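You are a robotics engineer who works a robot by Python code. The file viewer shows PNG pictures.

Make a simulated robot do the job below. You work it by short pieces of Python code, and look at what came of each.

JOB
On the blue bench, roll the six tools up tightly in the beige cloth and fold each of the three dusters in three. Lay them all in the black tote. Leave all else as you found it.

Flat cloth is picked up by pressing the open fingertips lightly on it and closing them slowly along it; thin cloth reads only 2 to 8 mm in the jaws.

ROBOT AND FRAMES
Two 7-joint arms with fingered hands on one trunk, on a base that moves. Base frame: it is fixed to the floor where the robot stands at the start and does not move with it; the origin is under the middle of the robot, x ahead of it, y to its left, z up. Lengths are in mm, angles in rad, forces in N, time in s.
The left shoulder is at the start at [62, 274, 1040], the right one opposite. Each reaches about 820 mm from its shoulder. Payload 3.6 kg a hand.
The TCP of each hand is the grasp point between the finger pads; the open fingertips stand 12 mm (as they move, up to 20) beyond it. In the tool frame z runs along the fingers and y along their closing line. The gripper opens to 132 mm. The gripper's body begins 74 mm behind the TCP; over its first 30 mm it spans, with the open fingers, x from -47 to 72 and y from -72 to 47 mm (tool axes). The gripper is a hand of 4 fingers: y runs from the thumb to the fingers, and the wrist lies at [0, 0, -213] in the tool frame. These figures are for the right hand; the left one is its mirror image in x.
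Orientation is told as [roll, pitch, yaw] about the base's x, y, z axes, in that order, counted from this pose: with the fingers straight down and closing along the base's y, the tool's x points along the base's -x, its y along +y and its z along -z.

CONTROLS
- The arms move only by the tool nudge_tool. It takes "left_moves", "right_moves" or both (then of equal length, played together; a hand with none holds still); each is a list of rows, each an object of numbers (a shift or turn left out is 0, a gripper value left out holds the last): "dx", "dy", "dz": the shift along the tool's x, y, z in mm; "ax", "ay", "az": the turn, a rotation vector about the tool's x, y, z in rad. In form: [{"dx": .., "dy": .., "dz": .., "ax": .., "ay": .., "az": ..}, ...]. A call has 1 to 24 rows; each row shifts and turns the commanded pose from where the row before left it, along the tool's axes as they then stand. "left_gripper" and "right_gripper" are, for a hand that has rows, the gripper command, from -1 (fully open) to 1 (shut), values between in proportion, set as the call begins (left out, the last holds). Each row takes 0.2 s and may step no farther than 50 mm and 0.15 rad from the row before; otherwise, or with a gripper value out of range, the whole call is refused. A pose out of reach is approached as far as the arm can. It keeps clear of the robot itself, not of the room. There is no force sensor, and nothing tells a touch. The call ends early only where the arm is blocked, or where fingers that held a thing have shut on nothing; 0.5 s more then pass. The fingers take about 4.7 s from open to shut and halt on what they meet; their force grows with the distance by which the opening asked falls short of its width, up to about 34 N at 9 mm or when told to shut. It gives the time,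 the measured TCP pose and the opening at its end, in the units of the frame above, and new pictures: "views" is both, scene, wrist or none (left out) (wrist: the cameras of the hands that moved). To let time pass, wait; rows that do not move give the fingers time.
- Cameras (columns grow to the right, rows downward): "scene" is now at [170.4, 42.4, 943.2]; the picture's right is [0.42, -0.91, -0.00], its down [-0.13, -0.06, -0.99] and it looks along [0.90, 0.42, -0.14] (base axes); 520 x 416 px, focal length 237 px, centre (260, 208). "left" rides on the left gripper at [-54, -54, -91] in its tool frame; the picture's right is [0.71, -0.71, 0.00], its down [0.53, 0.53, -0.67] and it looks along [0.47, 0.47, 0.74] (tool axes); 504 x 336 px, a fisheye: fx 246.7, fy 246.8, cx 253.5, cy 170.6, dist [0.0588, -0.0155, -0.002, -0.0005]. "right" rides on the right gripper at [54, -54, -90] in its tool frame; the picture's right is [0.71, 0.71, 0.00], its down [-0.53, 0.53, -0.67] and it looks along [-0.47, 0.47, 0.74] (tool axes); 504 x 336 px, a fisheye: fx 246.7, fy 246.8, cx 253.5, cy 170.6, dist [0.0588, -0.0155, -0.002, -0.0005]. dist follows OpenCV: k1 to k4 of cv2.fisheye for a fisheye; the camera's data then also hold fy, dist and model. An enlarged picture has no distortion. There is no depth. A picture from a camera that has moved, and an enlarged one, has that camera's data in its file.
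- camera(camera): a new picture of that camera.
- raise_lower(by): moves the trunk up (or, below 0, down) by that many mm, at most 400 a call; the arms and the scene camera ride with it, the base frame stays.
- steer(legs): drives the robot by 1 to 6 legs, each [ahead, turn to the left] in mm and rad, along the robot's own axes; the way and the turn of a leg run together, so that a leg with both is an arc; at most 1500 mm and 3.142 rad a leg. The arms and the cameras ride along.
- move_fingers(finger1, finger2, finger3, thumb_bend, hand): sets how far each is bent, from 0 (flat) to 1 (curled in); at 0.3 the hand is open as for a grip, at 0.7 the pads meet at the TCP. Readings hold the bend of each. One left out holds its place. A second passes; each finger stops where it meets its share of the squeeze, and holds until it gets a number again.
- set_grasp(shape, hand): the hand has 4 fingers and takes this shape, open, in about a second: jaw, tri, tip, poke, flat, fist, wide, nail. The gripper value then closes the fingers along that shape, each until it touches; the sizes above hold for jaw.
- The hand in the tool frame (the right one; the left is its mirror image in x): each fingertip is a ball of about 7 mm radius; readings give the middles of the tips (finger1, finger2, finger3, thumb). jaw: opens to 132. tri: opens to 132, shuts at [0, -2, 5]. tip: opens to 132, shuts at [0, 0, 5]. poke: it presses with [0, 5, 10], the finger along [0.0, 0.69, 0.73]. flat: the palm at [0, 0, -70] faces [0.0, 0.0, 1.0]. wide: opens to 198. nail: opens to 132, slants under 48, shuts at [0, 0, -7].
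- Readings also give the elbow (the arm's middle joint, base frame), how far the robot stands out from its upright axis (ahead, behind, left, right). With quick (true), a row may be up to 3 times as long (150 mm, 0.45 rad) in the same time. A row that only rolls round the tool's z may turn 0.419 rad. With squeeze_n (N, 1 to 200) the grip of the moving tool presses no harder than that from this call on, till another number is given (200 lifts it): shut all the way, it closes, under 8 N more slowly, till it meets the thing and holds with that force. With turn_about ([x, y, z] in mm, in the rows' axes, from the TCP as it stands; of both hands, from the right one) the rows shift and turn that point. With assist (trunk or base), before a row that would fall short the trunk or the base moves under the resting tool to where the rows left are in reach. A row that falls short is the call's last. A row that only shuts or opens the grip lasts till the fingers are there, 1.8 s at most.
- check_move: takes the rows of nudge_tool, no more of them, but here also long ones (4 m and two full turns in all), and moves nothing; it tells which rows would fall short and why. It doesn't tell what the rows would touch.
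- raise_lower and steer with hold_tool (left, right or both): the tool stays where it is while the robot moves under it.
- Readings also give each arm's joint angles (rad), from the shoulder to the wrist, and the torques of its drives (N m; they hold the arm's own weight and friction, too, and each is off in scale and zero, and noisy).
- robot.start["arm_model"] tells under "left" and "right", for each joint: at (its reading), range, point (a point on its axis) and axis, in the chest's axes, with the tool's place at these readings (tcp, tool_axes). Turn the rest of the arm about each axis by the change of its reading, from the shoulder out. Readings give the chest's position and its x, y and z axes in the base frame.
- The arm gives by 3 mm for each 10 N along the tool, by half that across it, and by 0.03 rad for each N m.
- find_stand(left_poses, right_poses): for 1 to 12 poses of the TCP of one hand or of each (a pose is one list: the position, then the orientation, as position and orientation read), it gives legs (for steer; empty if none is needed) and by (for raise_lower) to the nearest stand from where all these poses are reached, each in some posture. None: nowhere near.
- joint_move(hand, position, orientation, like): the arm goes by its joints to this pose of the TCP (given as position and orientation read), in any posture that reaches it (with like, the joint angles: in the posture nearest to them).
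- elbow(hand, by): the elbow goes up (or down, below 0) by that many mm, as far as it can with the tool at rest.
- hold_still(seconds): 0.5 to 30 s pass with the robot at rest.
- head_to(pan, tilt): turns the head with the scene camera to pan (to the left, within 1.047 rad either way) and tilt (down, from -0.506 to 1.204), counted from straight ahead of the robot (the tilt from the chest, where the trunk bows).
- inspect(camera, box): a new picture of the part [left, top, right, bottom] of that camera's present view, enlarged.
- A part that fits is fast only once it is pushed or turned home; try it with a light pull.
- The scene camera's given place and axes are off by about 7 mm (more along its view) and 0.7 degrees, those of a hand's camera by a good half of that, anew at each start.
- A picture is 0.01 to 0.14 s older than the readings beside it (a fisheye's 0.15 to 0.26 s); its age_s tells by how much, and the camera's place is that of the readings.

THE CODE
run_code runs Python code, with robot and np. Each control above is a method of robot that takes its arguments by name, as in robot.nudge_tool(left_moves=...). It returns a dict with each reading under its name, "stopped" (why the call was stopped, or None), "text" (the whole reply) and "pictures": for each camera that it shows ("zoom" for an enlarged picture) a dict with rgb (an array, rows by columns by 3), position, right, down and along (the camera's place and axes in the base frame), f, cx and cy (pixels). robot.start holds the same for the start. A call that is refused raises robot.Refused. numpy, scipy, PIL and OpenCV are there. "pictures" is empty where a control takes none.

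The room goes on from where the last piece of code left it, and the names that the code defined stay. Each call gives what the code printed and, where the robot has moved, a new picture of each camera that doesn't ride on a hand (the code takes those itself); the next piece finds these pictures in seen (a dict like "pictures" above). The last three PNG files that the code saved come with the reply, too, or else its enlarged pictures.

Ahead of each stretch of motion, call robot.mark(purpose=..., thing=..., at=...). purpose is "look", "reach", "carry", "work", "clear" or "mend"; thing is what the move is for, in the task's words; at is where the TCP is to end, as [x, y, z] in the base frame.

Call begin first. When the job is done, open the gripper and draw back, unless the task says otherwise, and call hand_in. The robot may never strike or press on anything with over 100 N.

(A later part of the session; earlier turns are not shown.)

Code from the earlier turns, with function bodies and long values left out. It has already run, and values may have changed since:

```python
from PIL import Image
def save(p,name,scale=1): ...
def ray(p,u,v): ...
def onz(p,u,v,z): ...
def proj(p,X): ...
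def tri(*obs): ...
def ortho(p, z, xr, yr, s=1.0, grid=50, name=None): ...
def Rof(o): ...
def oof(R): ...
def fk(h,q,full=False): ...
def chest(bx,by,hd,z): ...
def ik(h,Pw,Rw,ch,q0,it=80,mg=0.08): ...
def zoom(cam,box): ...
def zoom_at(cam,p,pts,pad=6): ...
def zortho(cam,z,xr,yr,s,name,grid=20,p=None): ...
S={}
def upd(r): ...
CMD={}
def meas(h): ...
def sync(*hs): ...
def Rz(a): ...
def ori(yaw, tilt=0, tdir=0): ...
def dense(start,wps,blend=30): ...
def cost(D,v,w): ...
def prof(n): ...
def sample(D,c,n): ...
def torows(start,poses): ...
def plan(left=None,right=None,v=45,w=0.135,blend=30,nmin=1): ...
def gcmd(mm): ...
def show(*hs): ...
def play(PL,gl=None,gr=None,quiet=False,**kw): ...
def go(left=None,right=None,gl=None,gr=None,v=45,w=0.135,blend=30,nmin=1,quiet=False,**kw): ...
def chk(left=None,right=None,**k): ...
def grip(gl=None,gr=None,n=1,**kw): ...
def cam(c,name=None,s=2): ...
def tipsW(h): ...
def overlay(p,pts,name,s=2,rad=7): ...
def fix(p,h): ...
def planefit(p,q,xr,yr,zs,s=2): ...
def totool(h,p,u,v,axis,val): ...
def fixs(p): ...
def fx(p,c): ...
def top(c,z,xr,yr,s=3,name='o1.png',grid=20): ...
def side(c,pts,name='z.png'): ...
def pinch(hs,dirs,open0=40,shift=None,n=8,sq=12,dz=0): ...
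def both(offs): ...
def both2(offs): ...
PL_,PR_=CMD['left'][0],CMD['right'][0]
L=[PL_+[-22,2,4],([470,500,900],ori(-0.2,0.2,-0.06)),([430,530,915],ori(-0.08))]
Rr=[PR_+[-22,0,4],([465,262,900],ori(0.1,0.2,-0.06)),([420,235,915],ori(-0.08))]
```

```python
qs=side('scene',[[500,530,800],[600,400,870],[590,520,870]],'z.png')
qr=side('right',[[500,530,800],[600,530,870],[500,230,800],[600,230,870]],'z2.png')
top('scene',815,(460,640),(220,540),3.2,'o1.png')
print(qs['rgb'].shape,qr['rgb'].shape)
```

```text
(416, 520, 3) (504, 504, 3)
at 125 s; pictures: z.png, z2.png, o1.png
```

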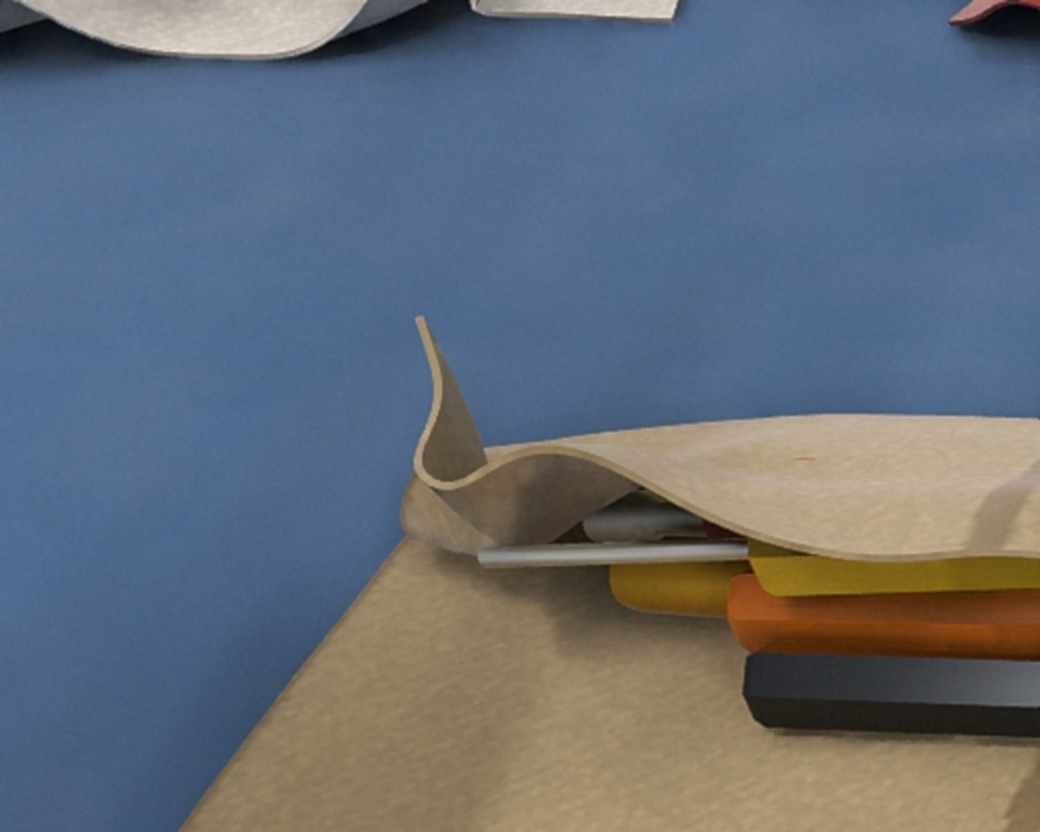

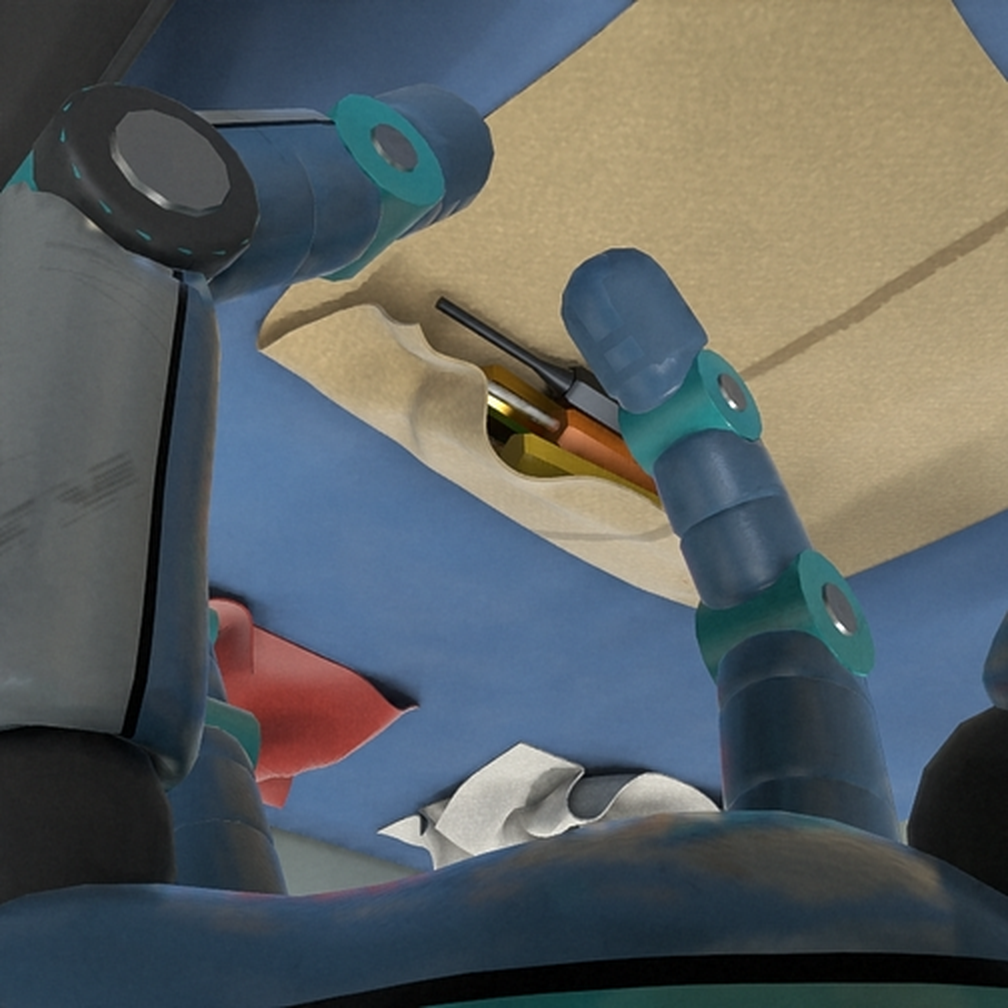

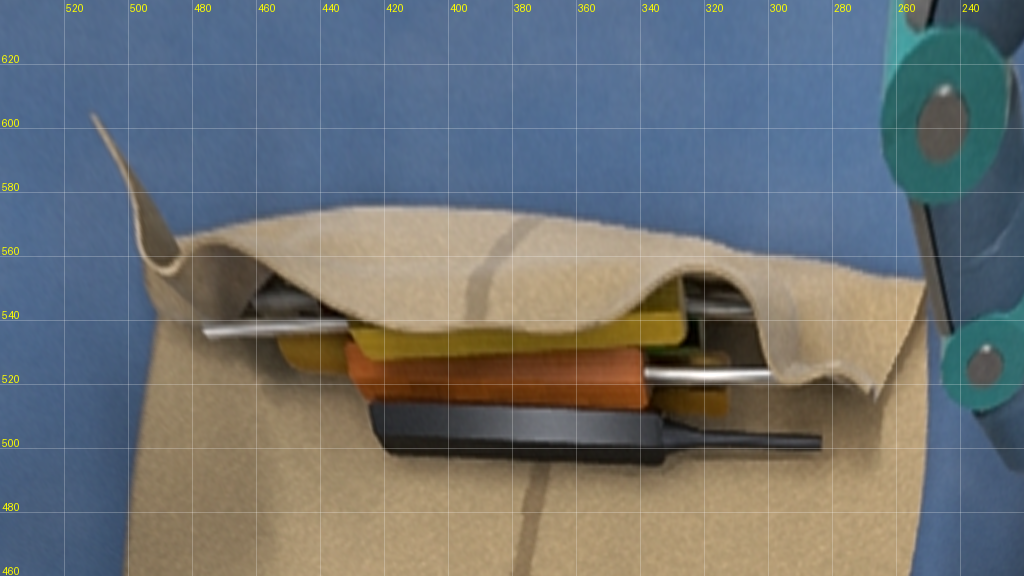

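```python
robot.mark(purpose="mend", thing="beige cloth", at=[560,484,885])
go(left=[[545,490,915],[560,484,890]],gl=36,v=35)
pl=fix(cam('left','left.png'),'left')
ql=side('left',[[520,520,800],[600,520,850],[520,440,850],[600,440,800]],'z2.png')
```

```text
left [559.5 484.4 891.7] err [-0.5  0.4  1.7] ori [-0.002, 0.002, -0.08] w 35.2 q [ 1.33  0.71 -1.38  1.67 -1.7   1.39 -0.58]
at 126 s; pictures: scene, left.png, z2.png
```

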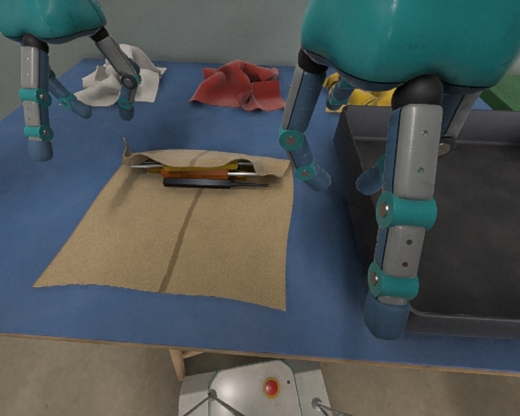

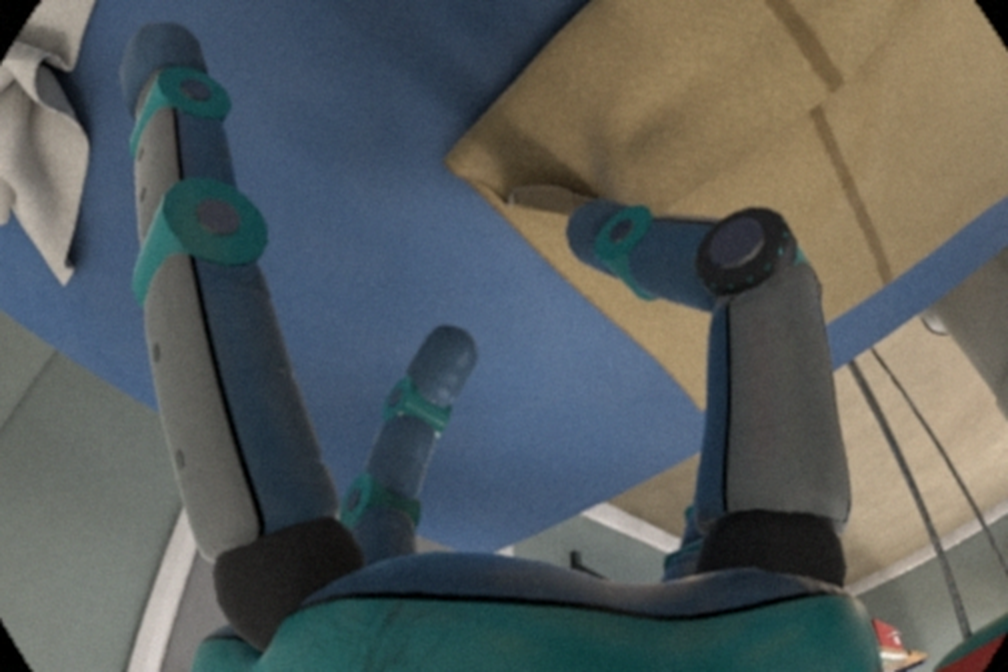

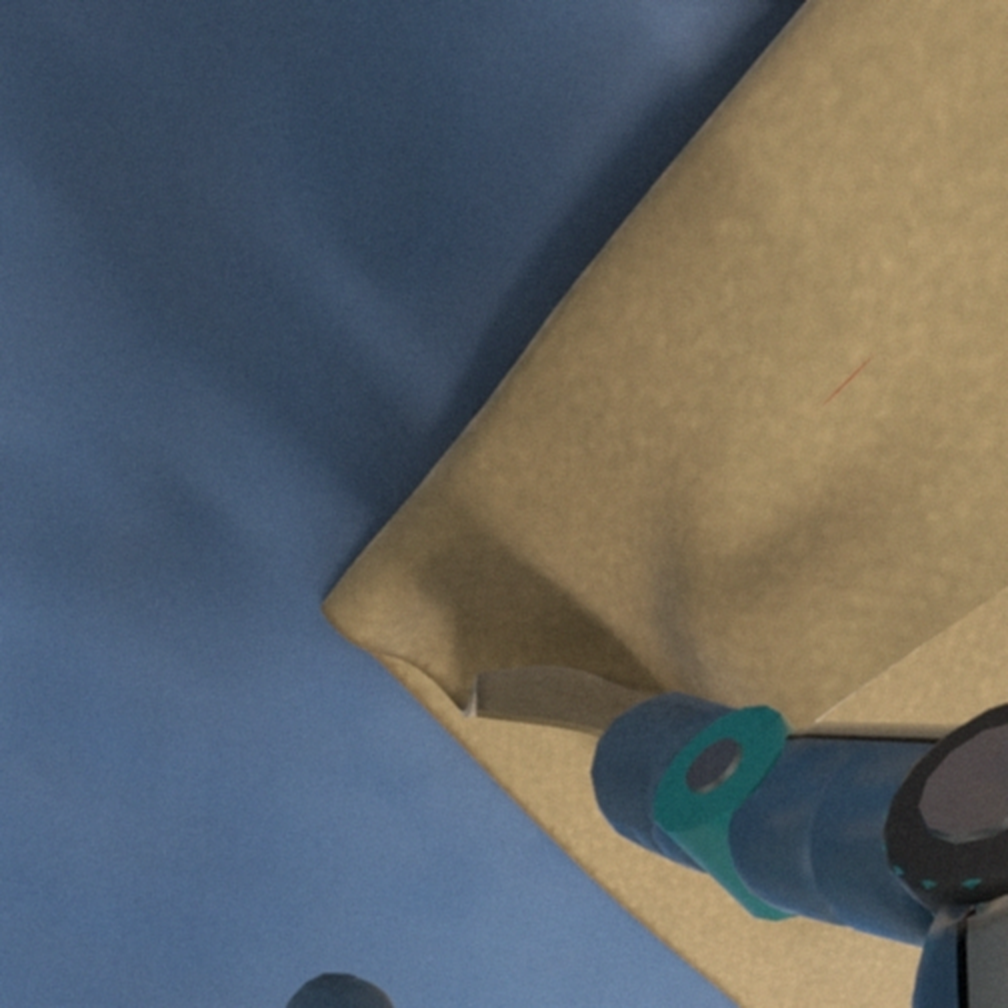

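```python
qs=side('scene',[[500,530,800],[600,400,870],[590,520,870]],'z.png')
for uv in [(476,676),(476,712),(545,668)]:
    print(tri((qs,420/2,318/2),(ql,uv[0]/2,uv[1]/2)))
print(onz(ql,324/2,603/2,806),onz(ql,470/2,712/2,812),onz(ql,380/2,655/2,806))
ortho(pl,815,(480,600),(380,540),5,grid=10,name='o1.png')
```

```text
(array([564.1, 479.8, 842.6]), [3.3, 3.3])
(array([562.1, 480.9, 844.4]), [1.0, 1.0])
(array([558. , 473.3, 846.8]), [5.3, 5.3])
[582.277 495.568 806.   ] [552.649 492.418 812.   ] [569.59  496.671 806.   ]
at 126 s; pictures: z.png, o1.png
```

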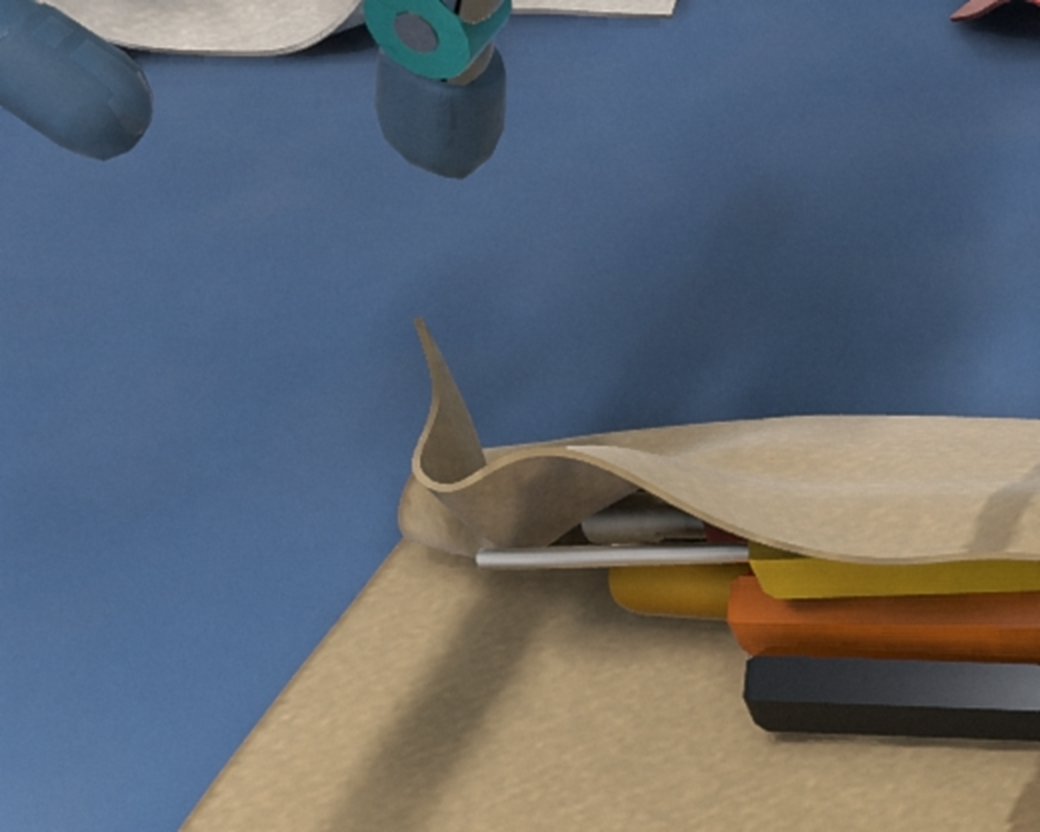

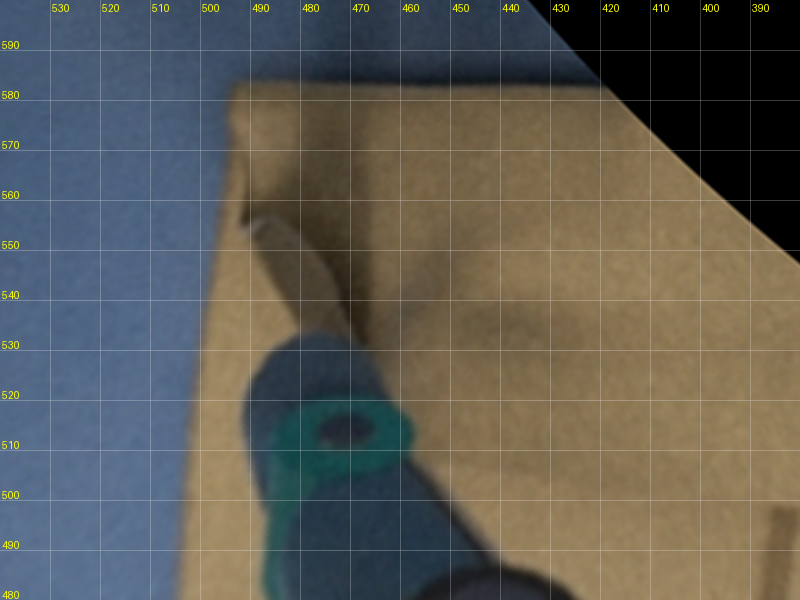

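```python
go(left=[([553,477,865],ori(0.4)),[553,477,840]],gl=22,v=14,blend=8)
cam('left','left.png')
qs=side('scene',[[500,530,800],[600,400,870],[590,520,870]],'z.png')
ql=side('left',[[520,520,800],[600,520,850],[520,440,850],[600,440,800]],'z2.png')
```

```text
left [552.4 477.1 841.4] err [-0.6  0.1  1.4] ori [-0.002, 0.0, 0.402] w 20.8 q [ 1.24  0.65 -1.4   1.63 -1.8   1.34 -0.09]
at 128 s; pictures: scene, left.png, z.png, z2.png
```

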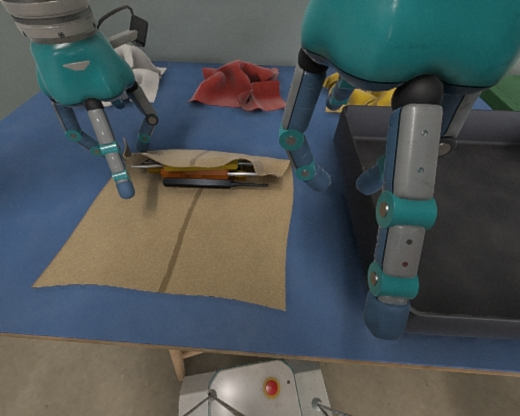

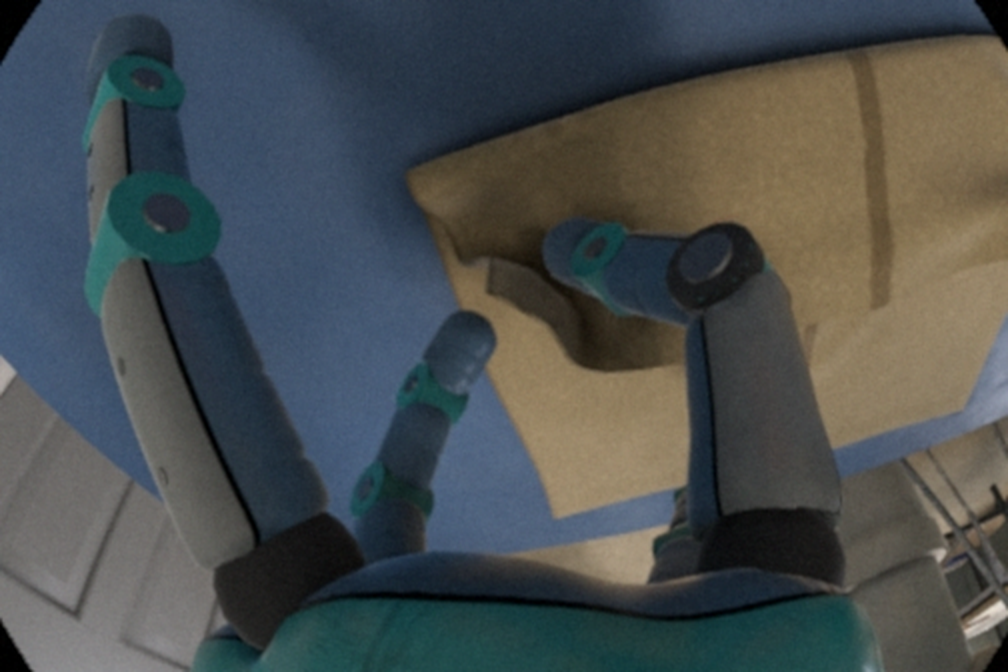

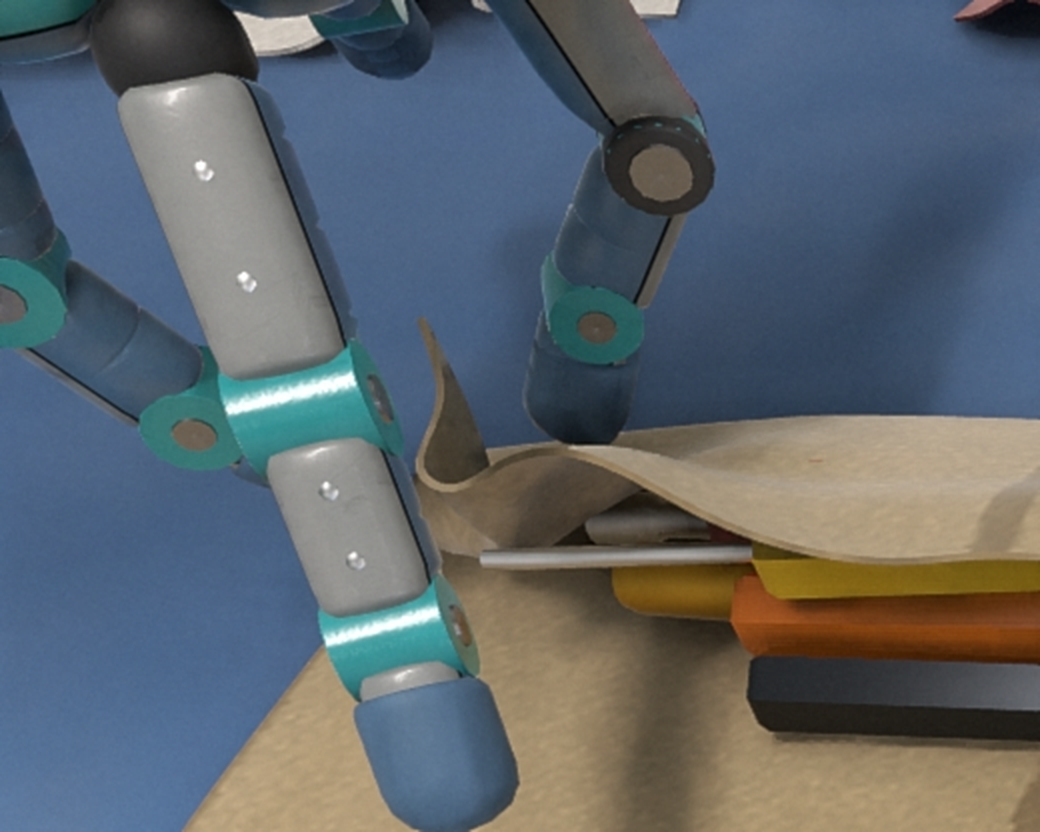

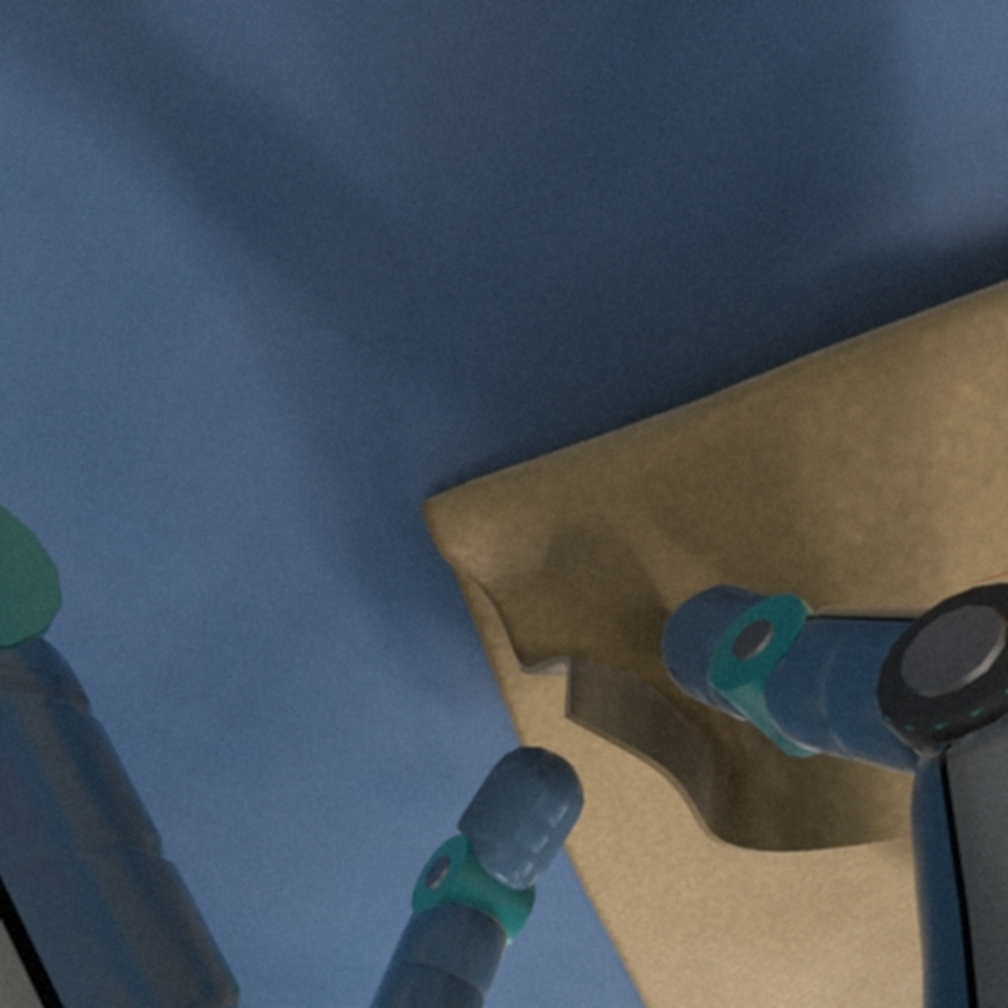

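```python
go(left=[[553.5,477,838]],gl=0,nmin=6,squeeze_n=12)
print(S['left_fingertips'])
go(left=[([538,483,850],ori(0.25)),([515,489,850],ori(0.05))],v=10,blend=10)
print(S['left_fingertips'])
cam('left','left.png')
qs=side('scene',[[470,530,800],[600,250,870],[590,520,870]],'z.png')
```

```text
left [552.9 478.2 839.9] err [-0.6  1.2  1.9] ori [-0.004, 0.0, 0.402] w 0.0 q [ 1.24  0.65 -1.4   1.63 -1.8   1.34 -0.09]
[[-82.0, 0.2, 0.7], [0.6, 6.8, 5.5], [81.0, 0.1, 1.4], [-0.2, -5.1, 5.6]]
left [515.1 489.8 850.9] err [0.1 0.8 0.9] ori [-0.002, -0.002, 0.054] w 0.0 q [ 1.24  0.75 -1.43  1.82 -1.81  1.34 -0.33]
[[-76.2, -0.6, 3.8], [0.6, 6.8, 5.5], [81.0, 0.1, 1.4], [-0.2, -5.1, 5.6]]
at 132 s; pictures: scene, left.png, z.png
```

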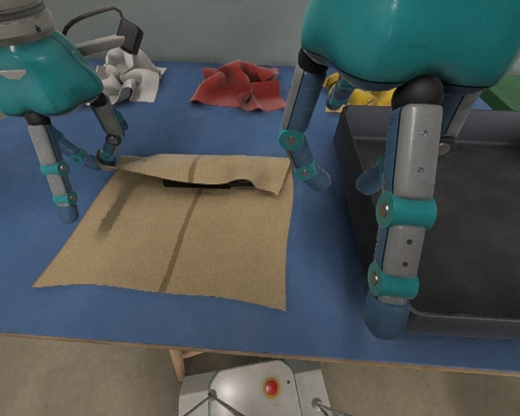

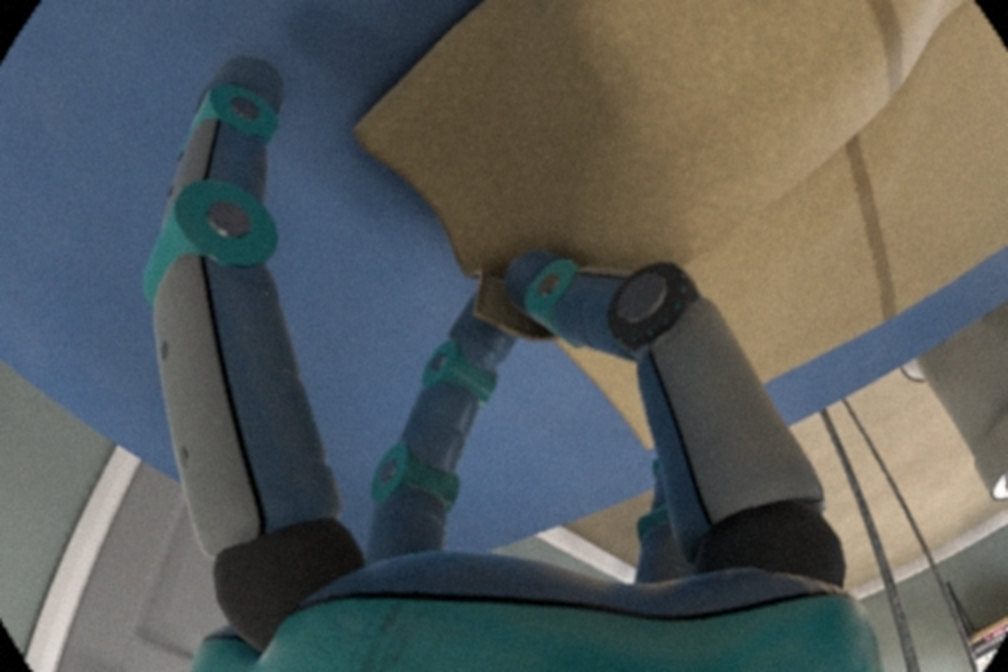

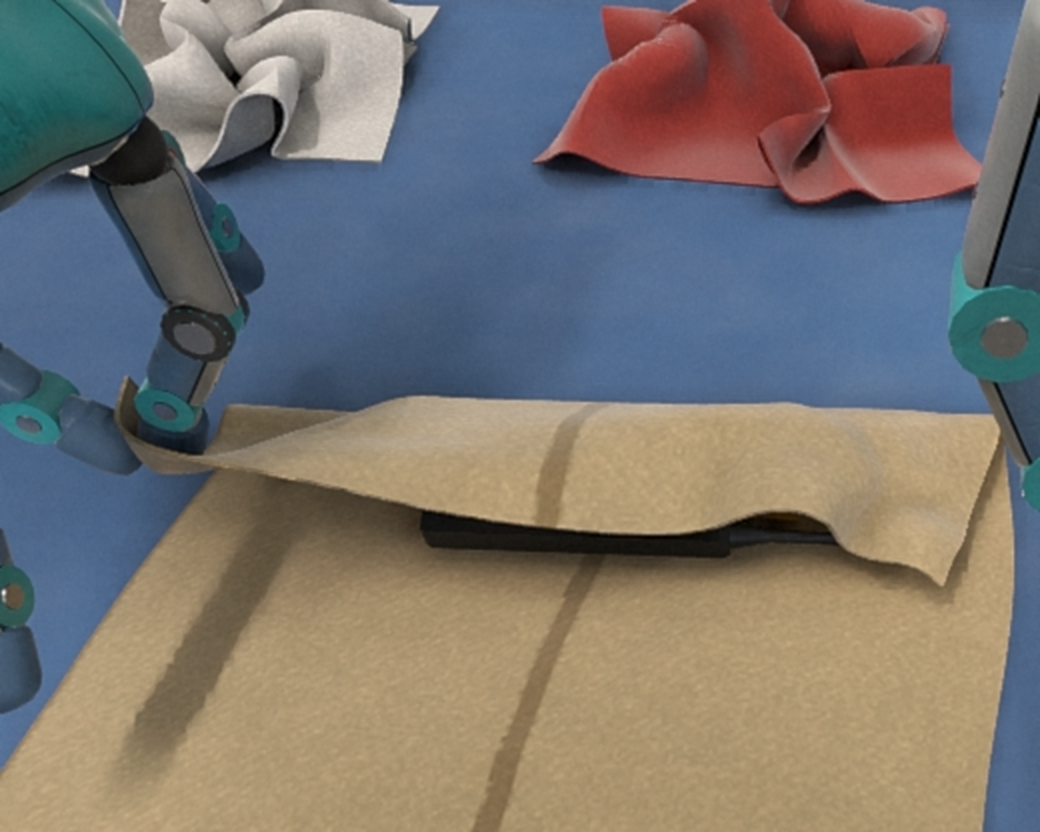

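```python
go(left=[([501,491,838],ori(0.0)),[497,492,826]],v=7,blend=8)
pl=fix(cam('left','left.png'),'left')
ortho(pl,810,(470,600),(330,520),5,grid=10,name='o1.png')
qs=side('scene',[[470,530,800],[600,250,870],[590,520,870]],'z.png')
```

```text
left [496.3 492.4 827.2] err [-0.7  0.4  1.2] ori [-0.002, 0.002, 0.003] w 0.0 q [ 1.19  0.76 -1.47  1.86 -1.87  1.3  -0.35]
at 134 s; pictures: scene, left.png, o1.png, z.png
```

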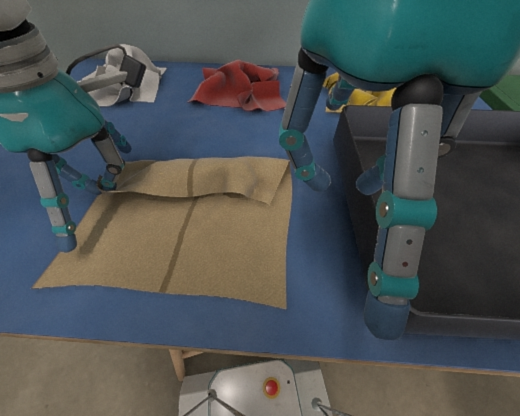

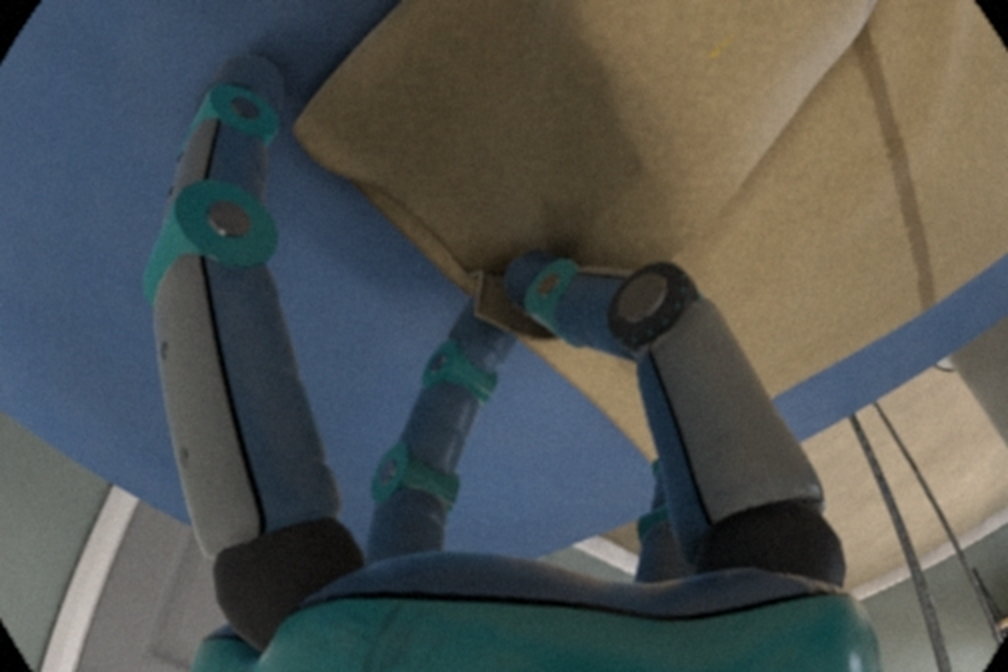

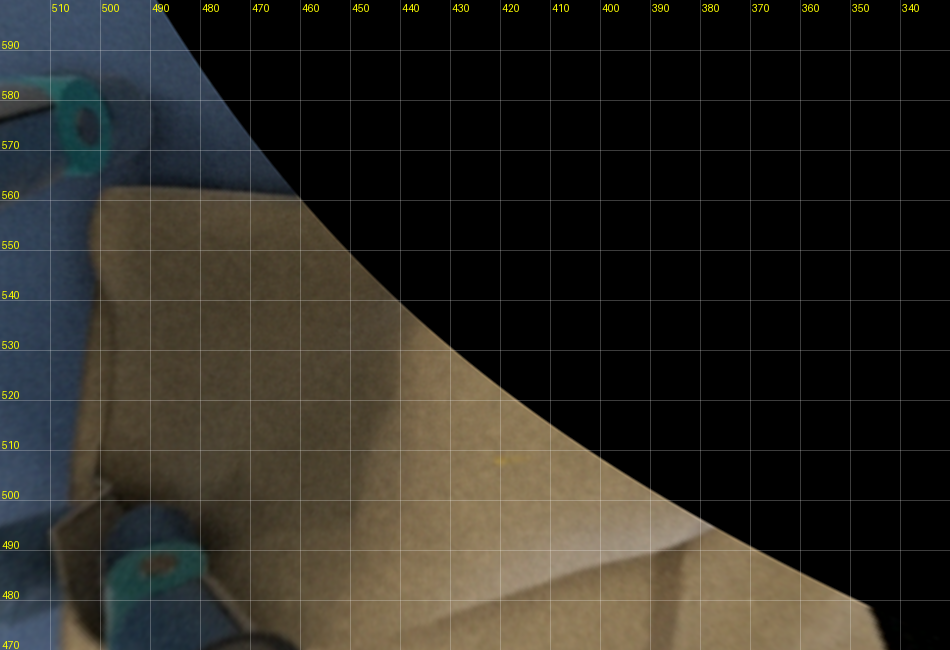

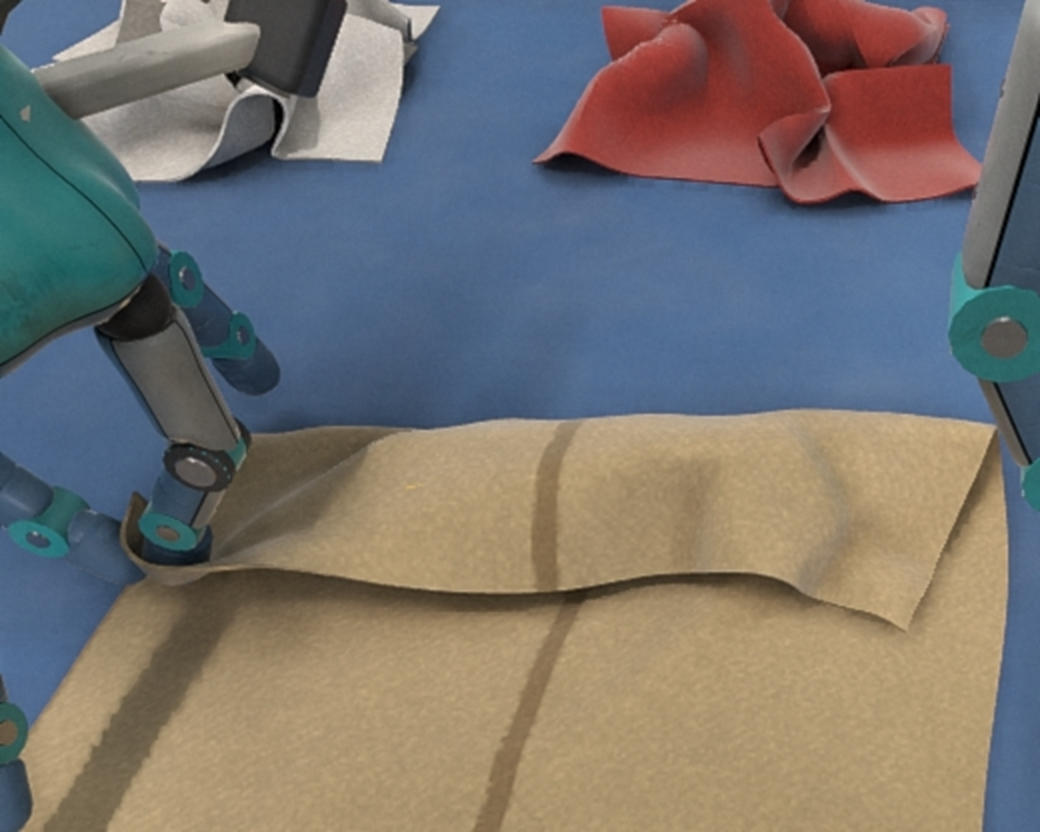

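```python
robot.mark(purpose="clear", thing="beige cloth", at=[480,570,890])
go(left=[[496,496,824]],gl=24,nmin=4)
go(left=[[494,515,832],([490,580,895],ori(0.6))],v=30,blend=15)
robot.mark(purpose="reach", thing="beige cloth with the tools", at=[532,372,885])
upd(robot.set_grasp(shape='jaw',hand='right'))
go(right=[([500,340,915],ori(0.55)),([532,370,890],ori(0.72))],gr=110,v=35)
cam('left','left.png');pr=fix(cam('right','right.png'),'right')
qs=side('scene',[[470,530,800],[600,230,850],[590,520,850]],'z.png')
```

```text
left [495.7 496.4 825.3] err [-0.3  0.4  1.3] ori [-0.003, 0.002, 0.003] w 23.8 q [ 1.19  0.77 -1.47  1.87 -1.87  1.3  -0.35]
left [489.1 581.3 896.2] err [-0.9  1.3  1.2] ori [0.0, 0.0, 0.604] w 23.8 q [ 1.2   1.07 -1.34  2.01 -1.73  1.37  0.07]
right [531.4 369.8 890.3] err [-0.6 -0.2  0.3] ori [0.0, 0.0, 0.721] w 108.4 q [ 1.45  0.28 -1.42  1.47  1.44 -1.41 -0.66]
at 140 s; pictures: scene, left.png, right.png, z.png
```

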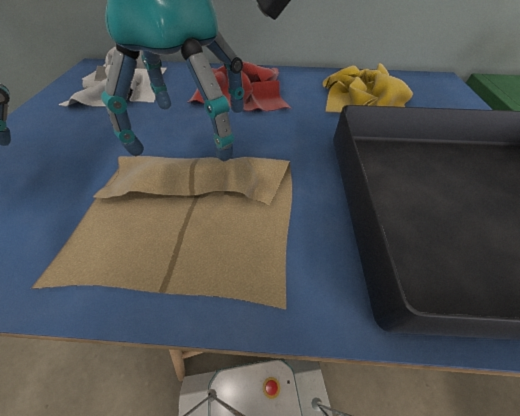

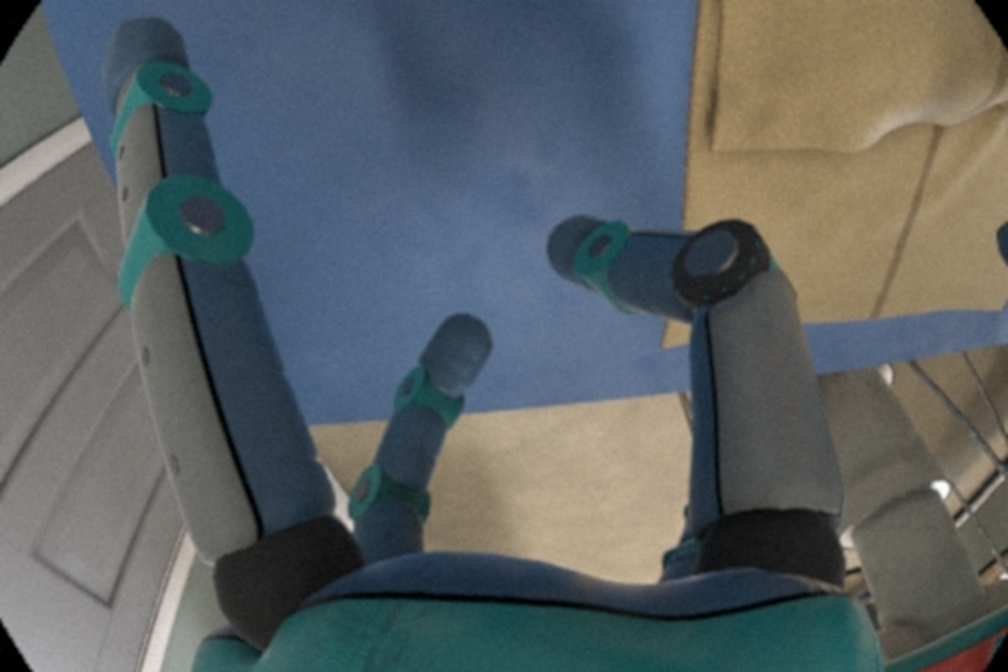

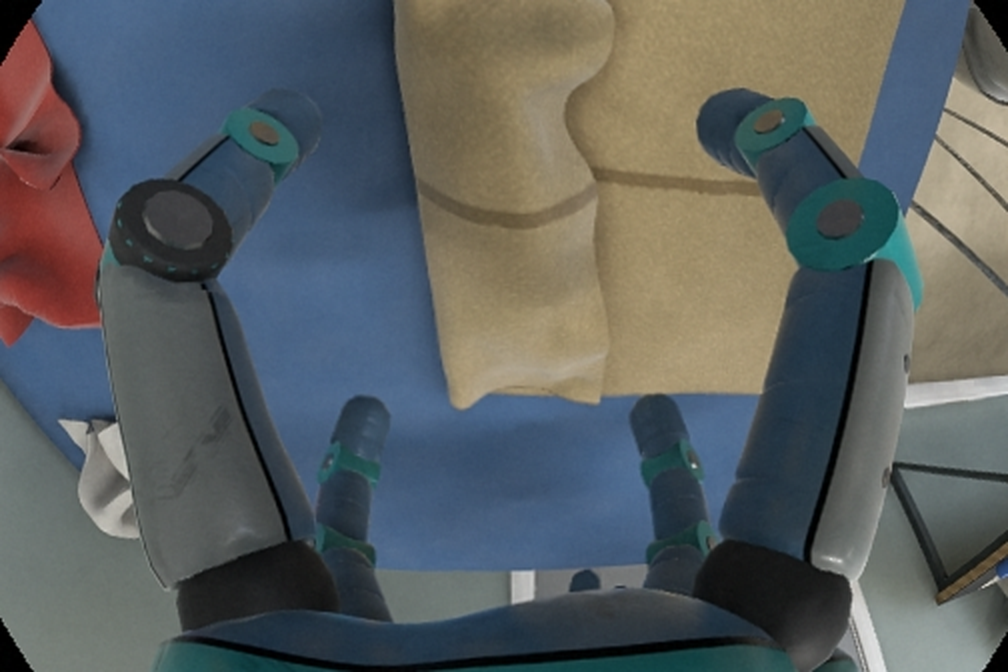

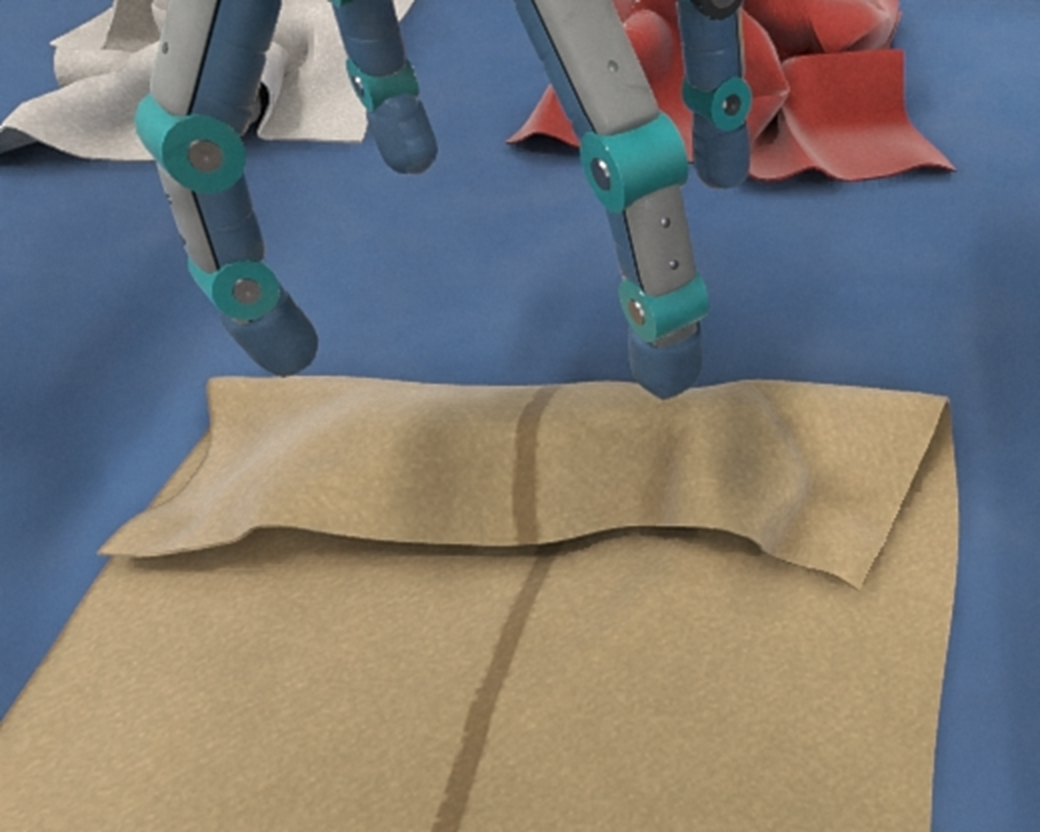

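```python
def dist_curve(pA,A,pB,B):
    # for each point of polyline A find best ray match on polyline B
    B=np.array(B,float); t=np.linspace(0,len(B)-1,300); Bd=np.stack([np.interp(t,np.arange(len(B)),B[:,k]) for k in (0,1)],1)
    for a in A:
        best=min((tri((pA,*a),(pB,*b)) for b in Bd[::3]),key=lambda z:z[1][0]); print(best)
sr=np.array([(421,186),(440,199),(465,211),(495,219),(525,221),(555,213),(578,203),(595,192)])/2
ss=np.array([(553,388),(538,400),(528,420),(524,450),(523,485),(525,520),(529,544)])/2
dist_curve(pr,sr,qs,ss)
for uv in sr: 
    o,d=ray(pr,*uv); print((o+d*(372-o[1])/d[1]).round())
print('base seam',onz(pr,600/2,176/2,802),onz(pr,750/2,188/2,802),onz(qs,541/2,560/2,802))
ortho(pr,808,(460,590),(290,510),5,grid=10,name='o1.png')
```

```text
(array([592. , 424.5, 691.4]), [2.8, 2.8])
(array([575.7, 418.9, 719.5]), [0.0, 0.0])
(array([556.7, 407. , 761.7]), [0.1, 0.1])
(array([540.4, 397.3, 791. ]), [0.1, 0.1])
(array([527.6, 391.8, 804.6]), [0.0, 0.0])
(array([515.2, 389.9, 802.5]), [0.0, 0.0])
(array([505.3, 388.3, 797.6]), [0.0, 0.0])
(array([498.5, 384.7, 798.3]), [1.4, 1.4])
[567. 372. 807.]
[558. 372. 821.]
[548. 372. 832.]
[537. 372. 839.]
[528. 372. 842.]
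[518. 372. 837.]
[509. 372. 831.]
[502. 372. 822.]
base seam [497.273 374.538 802.   ] [432.644 379.873 802.   ] [488.96  379.859 802.   ]
at 140 s; pictures: o1.png
```

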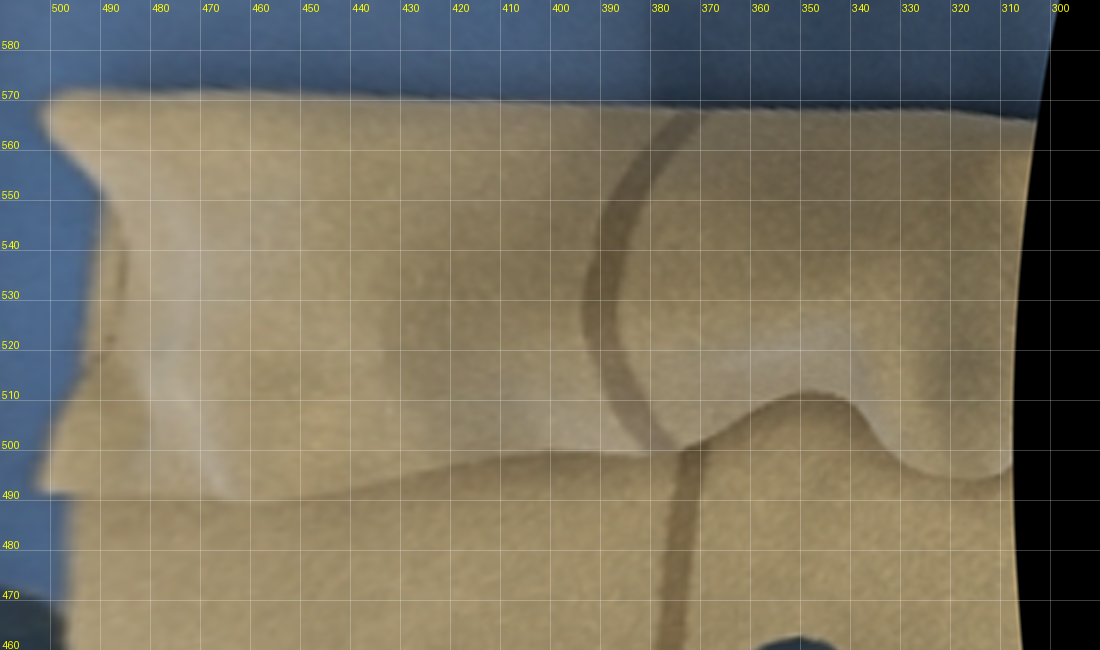

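```python
chk(right=[([380,300,880],ori(-0.08)),[360,298,812]],left=[([400,490,880],ori(-0.08)),[378,492,814]])
qs=fixs(cam('scene'))
top('scene',801.5,(330,520),(230,550),3.2,'o1.png',grid=10)
```

```text
9 every row is in reach
left fingertips at the last pose, as now bent (base frame): [[472.0, 485.0, 823.0], [379.0, 512.0, 810.0], [282.0, 500.0, 825.0], [376.0, 474.0, 810.0]]
right fingertips at the last pose, as now bent (base frame): [[297.0, 303.0, 808.0], [364.0, 358.0, 808.0], [420.0, 293.0, 808.0], [354.0, 236.0, 808.0]]
at 140 s; pictures: scene, o1.png
```

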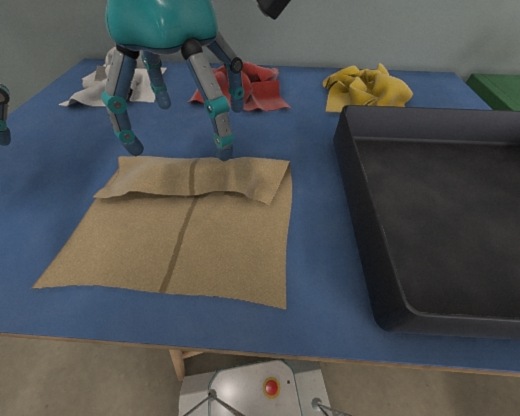

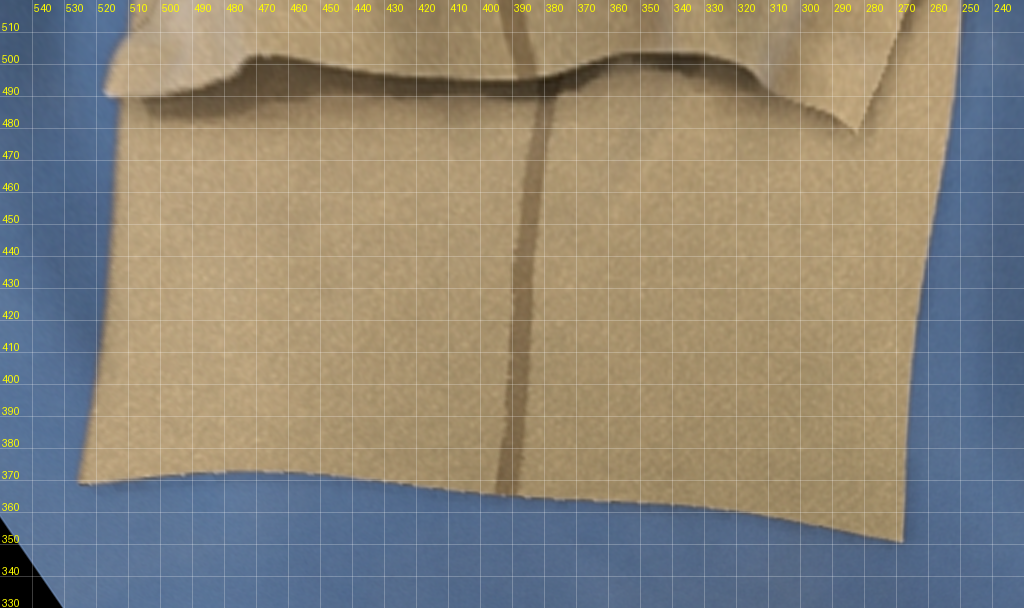

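```python
robot.mark(purpose="reach", thing="beige cloth", at=[362,294,845])
upd(robot.raise_lower(by=90,hold_tool='both')); print(S['stopped'],S['chest position']); show(); sync()
upd(robot.set_grasp(shape='tip',hand='right'))
L=[([400,505,885],ori(-0.06)),[379,497,848]]
Rr=[([450,320,895],ori(0.2)),([366,294,875],ori(-0.1)),[362,294,848]]
chk(left=L,right=Rr)
go(left=L,right=Rr,gl=32,gr=32,v=35,nmin=16)
pl=fix(cam('left','left.png'),'left');pr=fix(cam('right','right.png'),'right')
a=ortho(pl,803,(340,440),(440,550),5,grid=10); b=ortho(pr,801,(330,430),(235,345),5,grid=10)
Image.fromarray(np.hstack([a,b])).save('o1.png')
```

```text
None [131.8, 280.7, 1273.2]
left [488.7 581.  895.2] err [-1.3  1.   0.2] ori [0.002, 0.0, 0.602] w 23.8 q [ 1.08  0.96 -1.45  1.87 -1.89  1.22  0.05]
right [530.7 369.7 889.5] err [-1.3 -0.3 -0.5] ori [-0.004, 0.002, 0.723] w 108.4 q [ 1.31  0.19 -1.53  1.31  1.35 -1.27 -0.73]
9 every row is in reach
left fingertips at the last pose, as now bent (base frame): [[474.0, 491.0, 857.0], [381.0, 516.0, 844.0], [284.0, 503.0, 858.0], [378.0, 478.0, 844.0]]
right fingertips at the last pose, as now bent (base frame): [[268.0, 304.0, 857.0], [370.0, 366.0, 844.0], [455.0, 285.0, 856.0], [355.0, 223.0, 844.0]]
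left [380.1 496.7 848.9] err [ 1.1 -0.3  0.9] ori [-0.005, -0.002, -0.059] w 31.2 q [ 0.99  0.8  -1.63  2.12 -2.21  1.25 -0.14]
right [362.  294.4 849.7] err [0.  0.4 1.7] ori [0.005, 0.004, -0.103] w 32.2 q [ 1.07  0.29 -1.66  1.93  0.96 -1.39  0.63]
at 146 s; pictures: scene, left.png, right.png, o1.png
```

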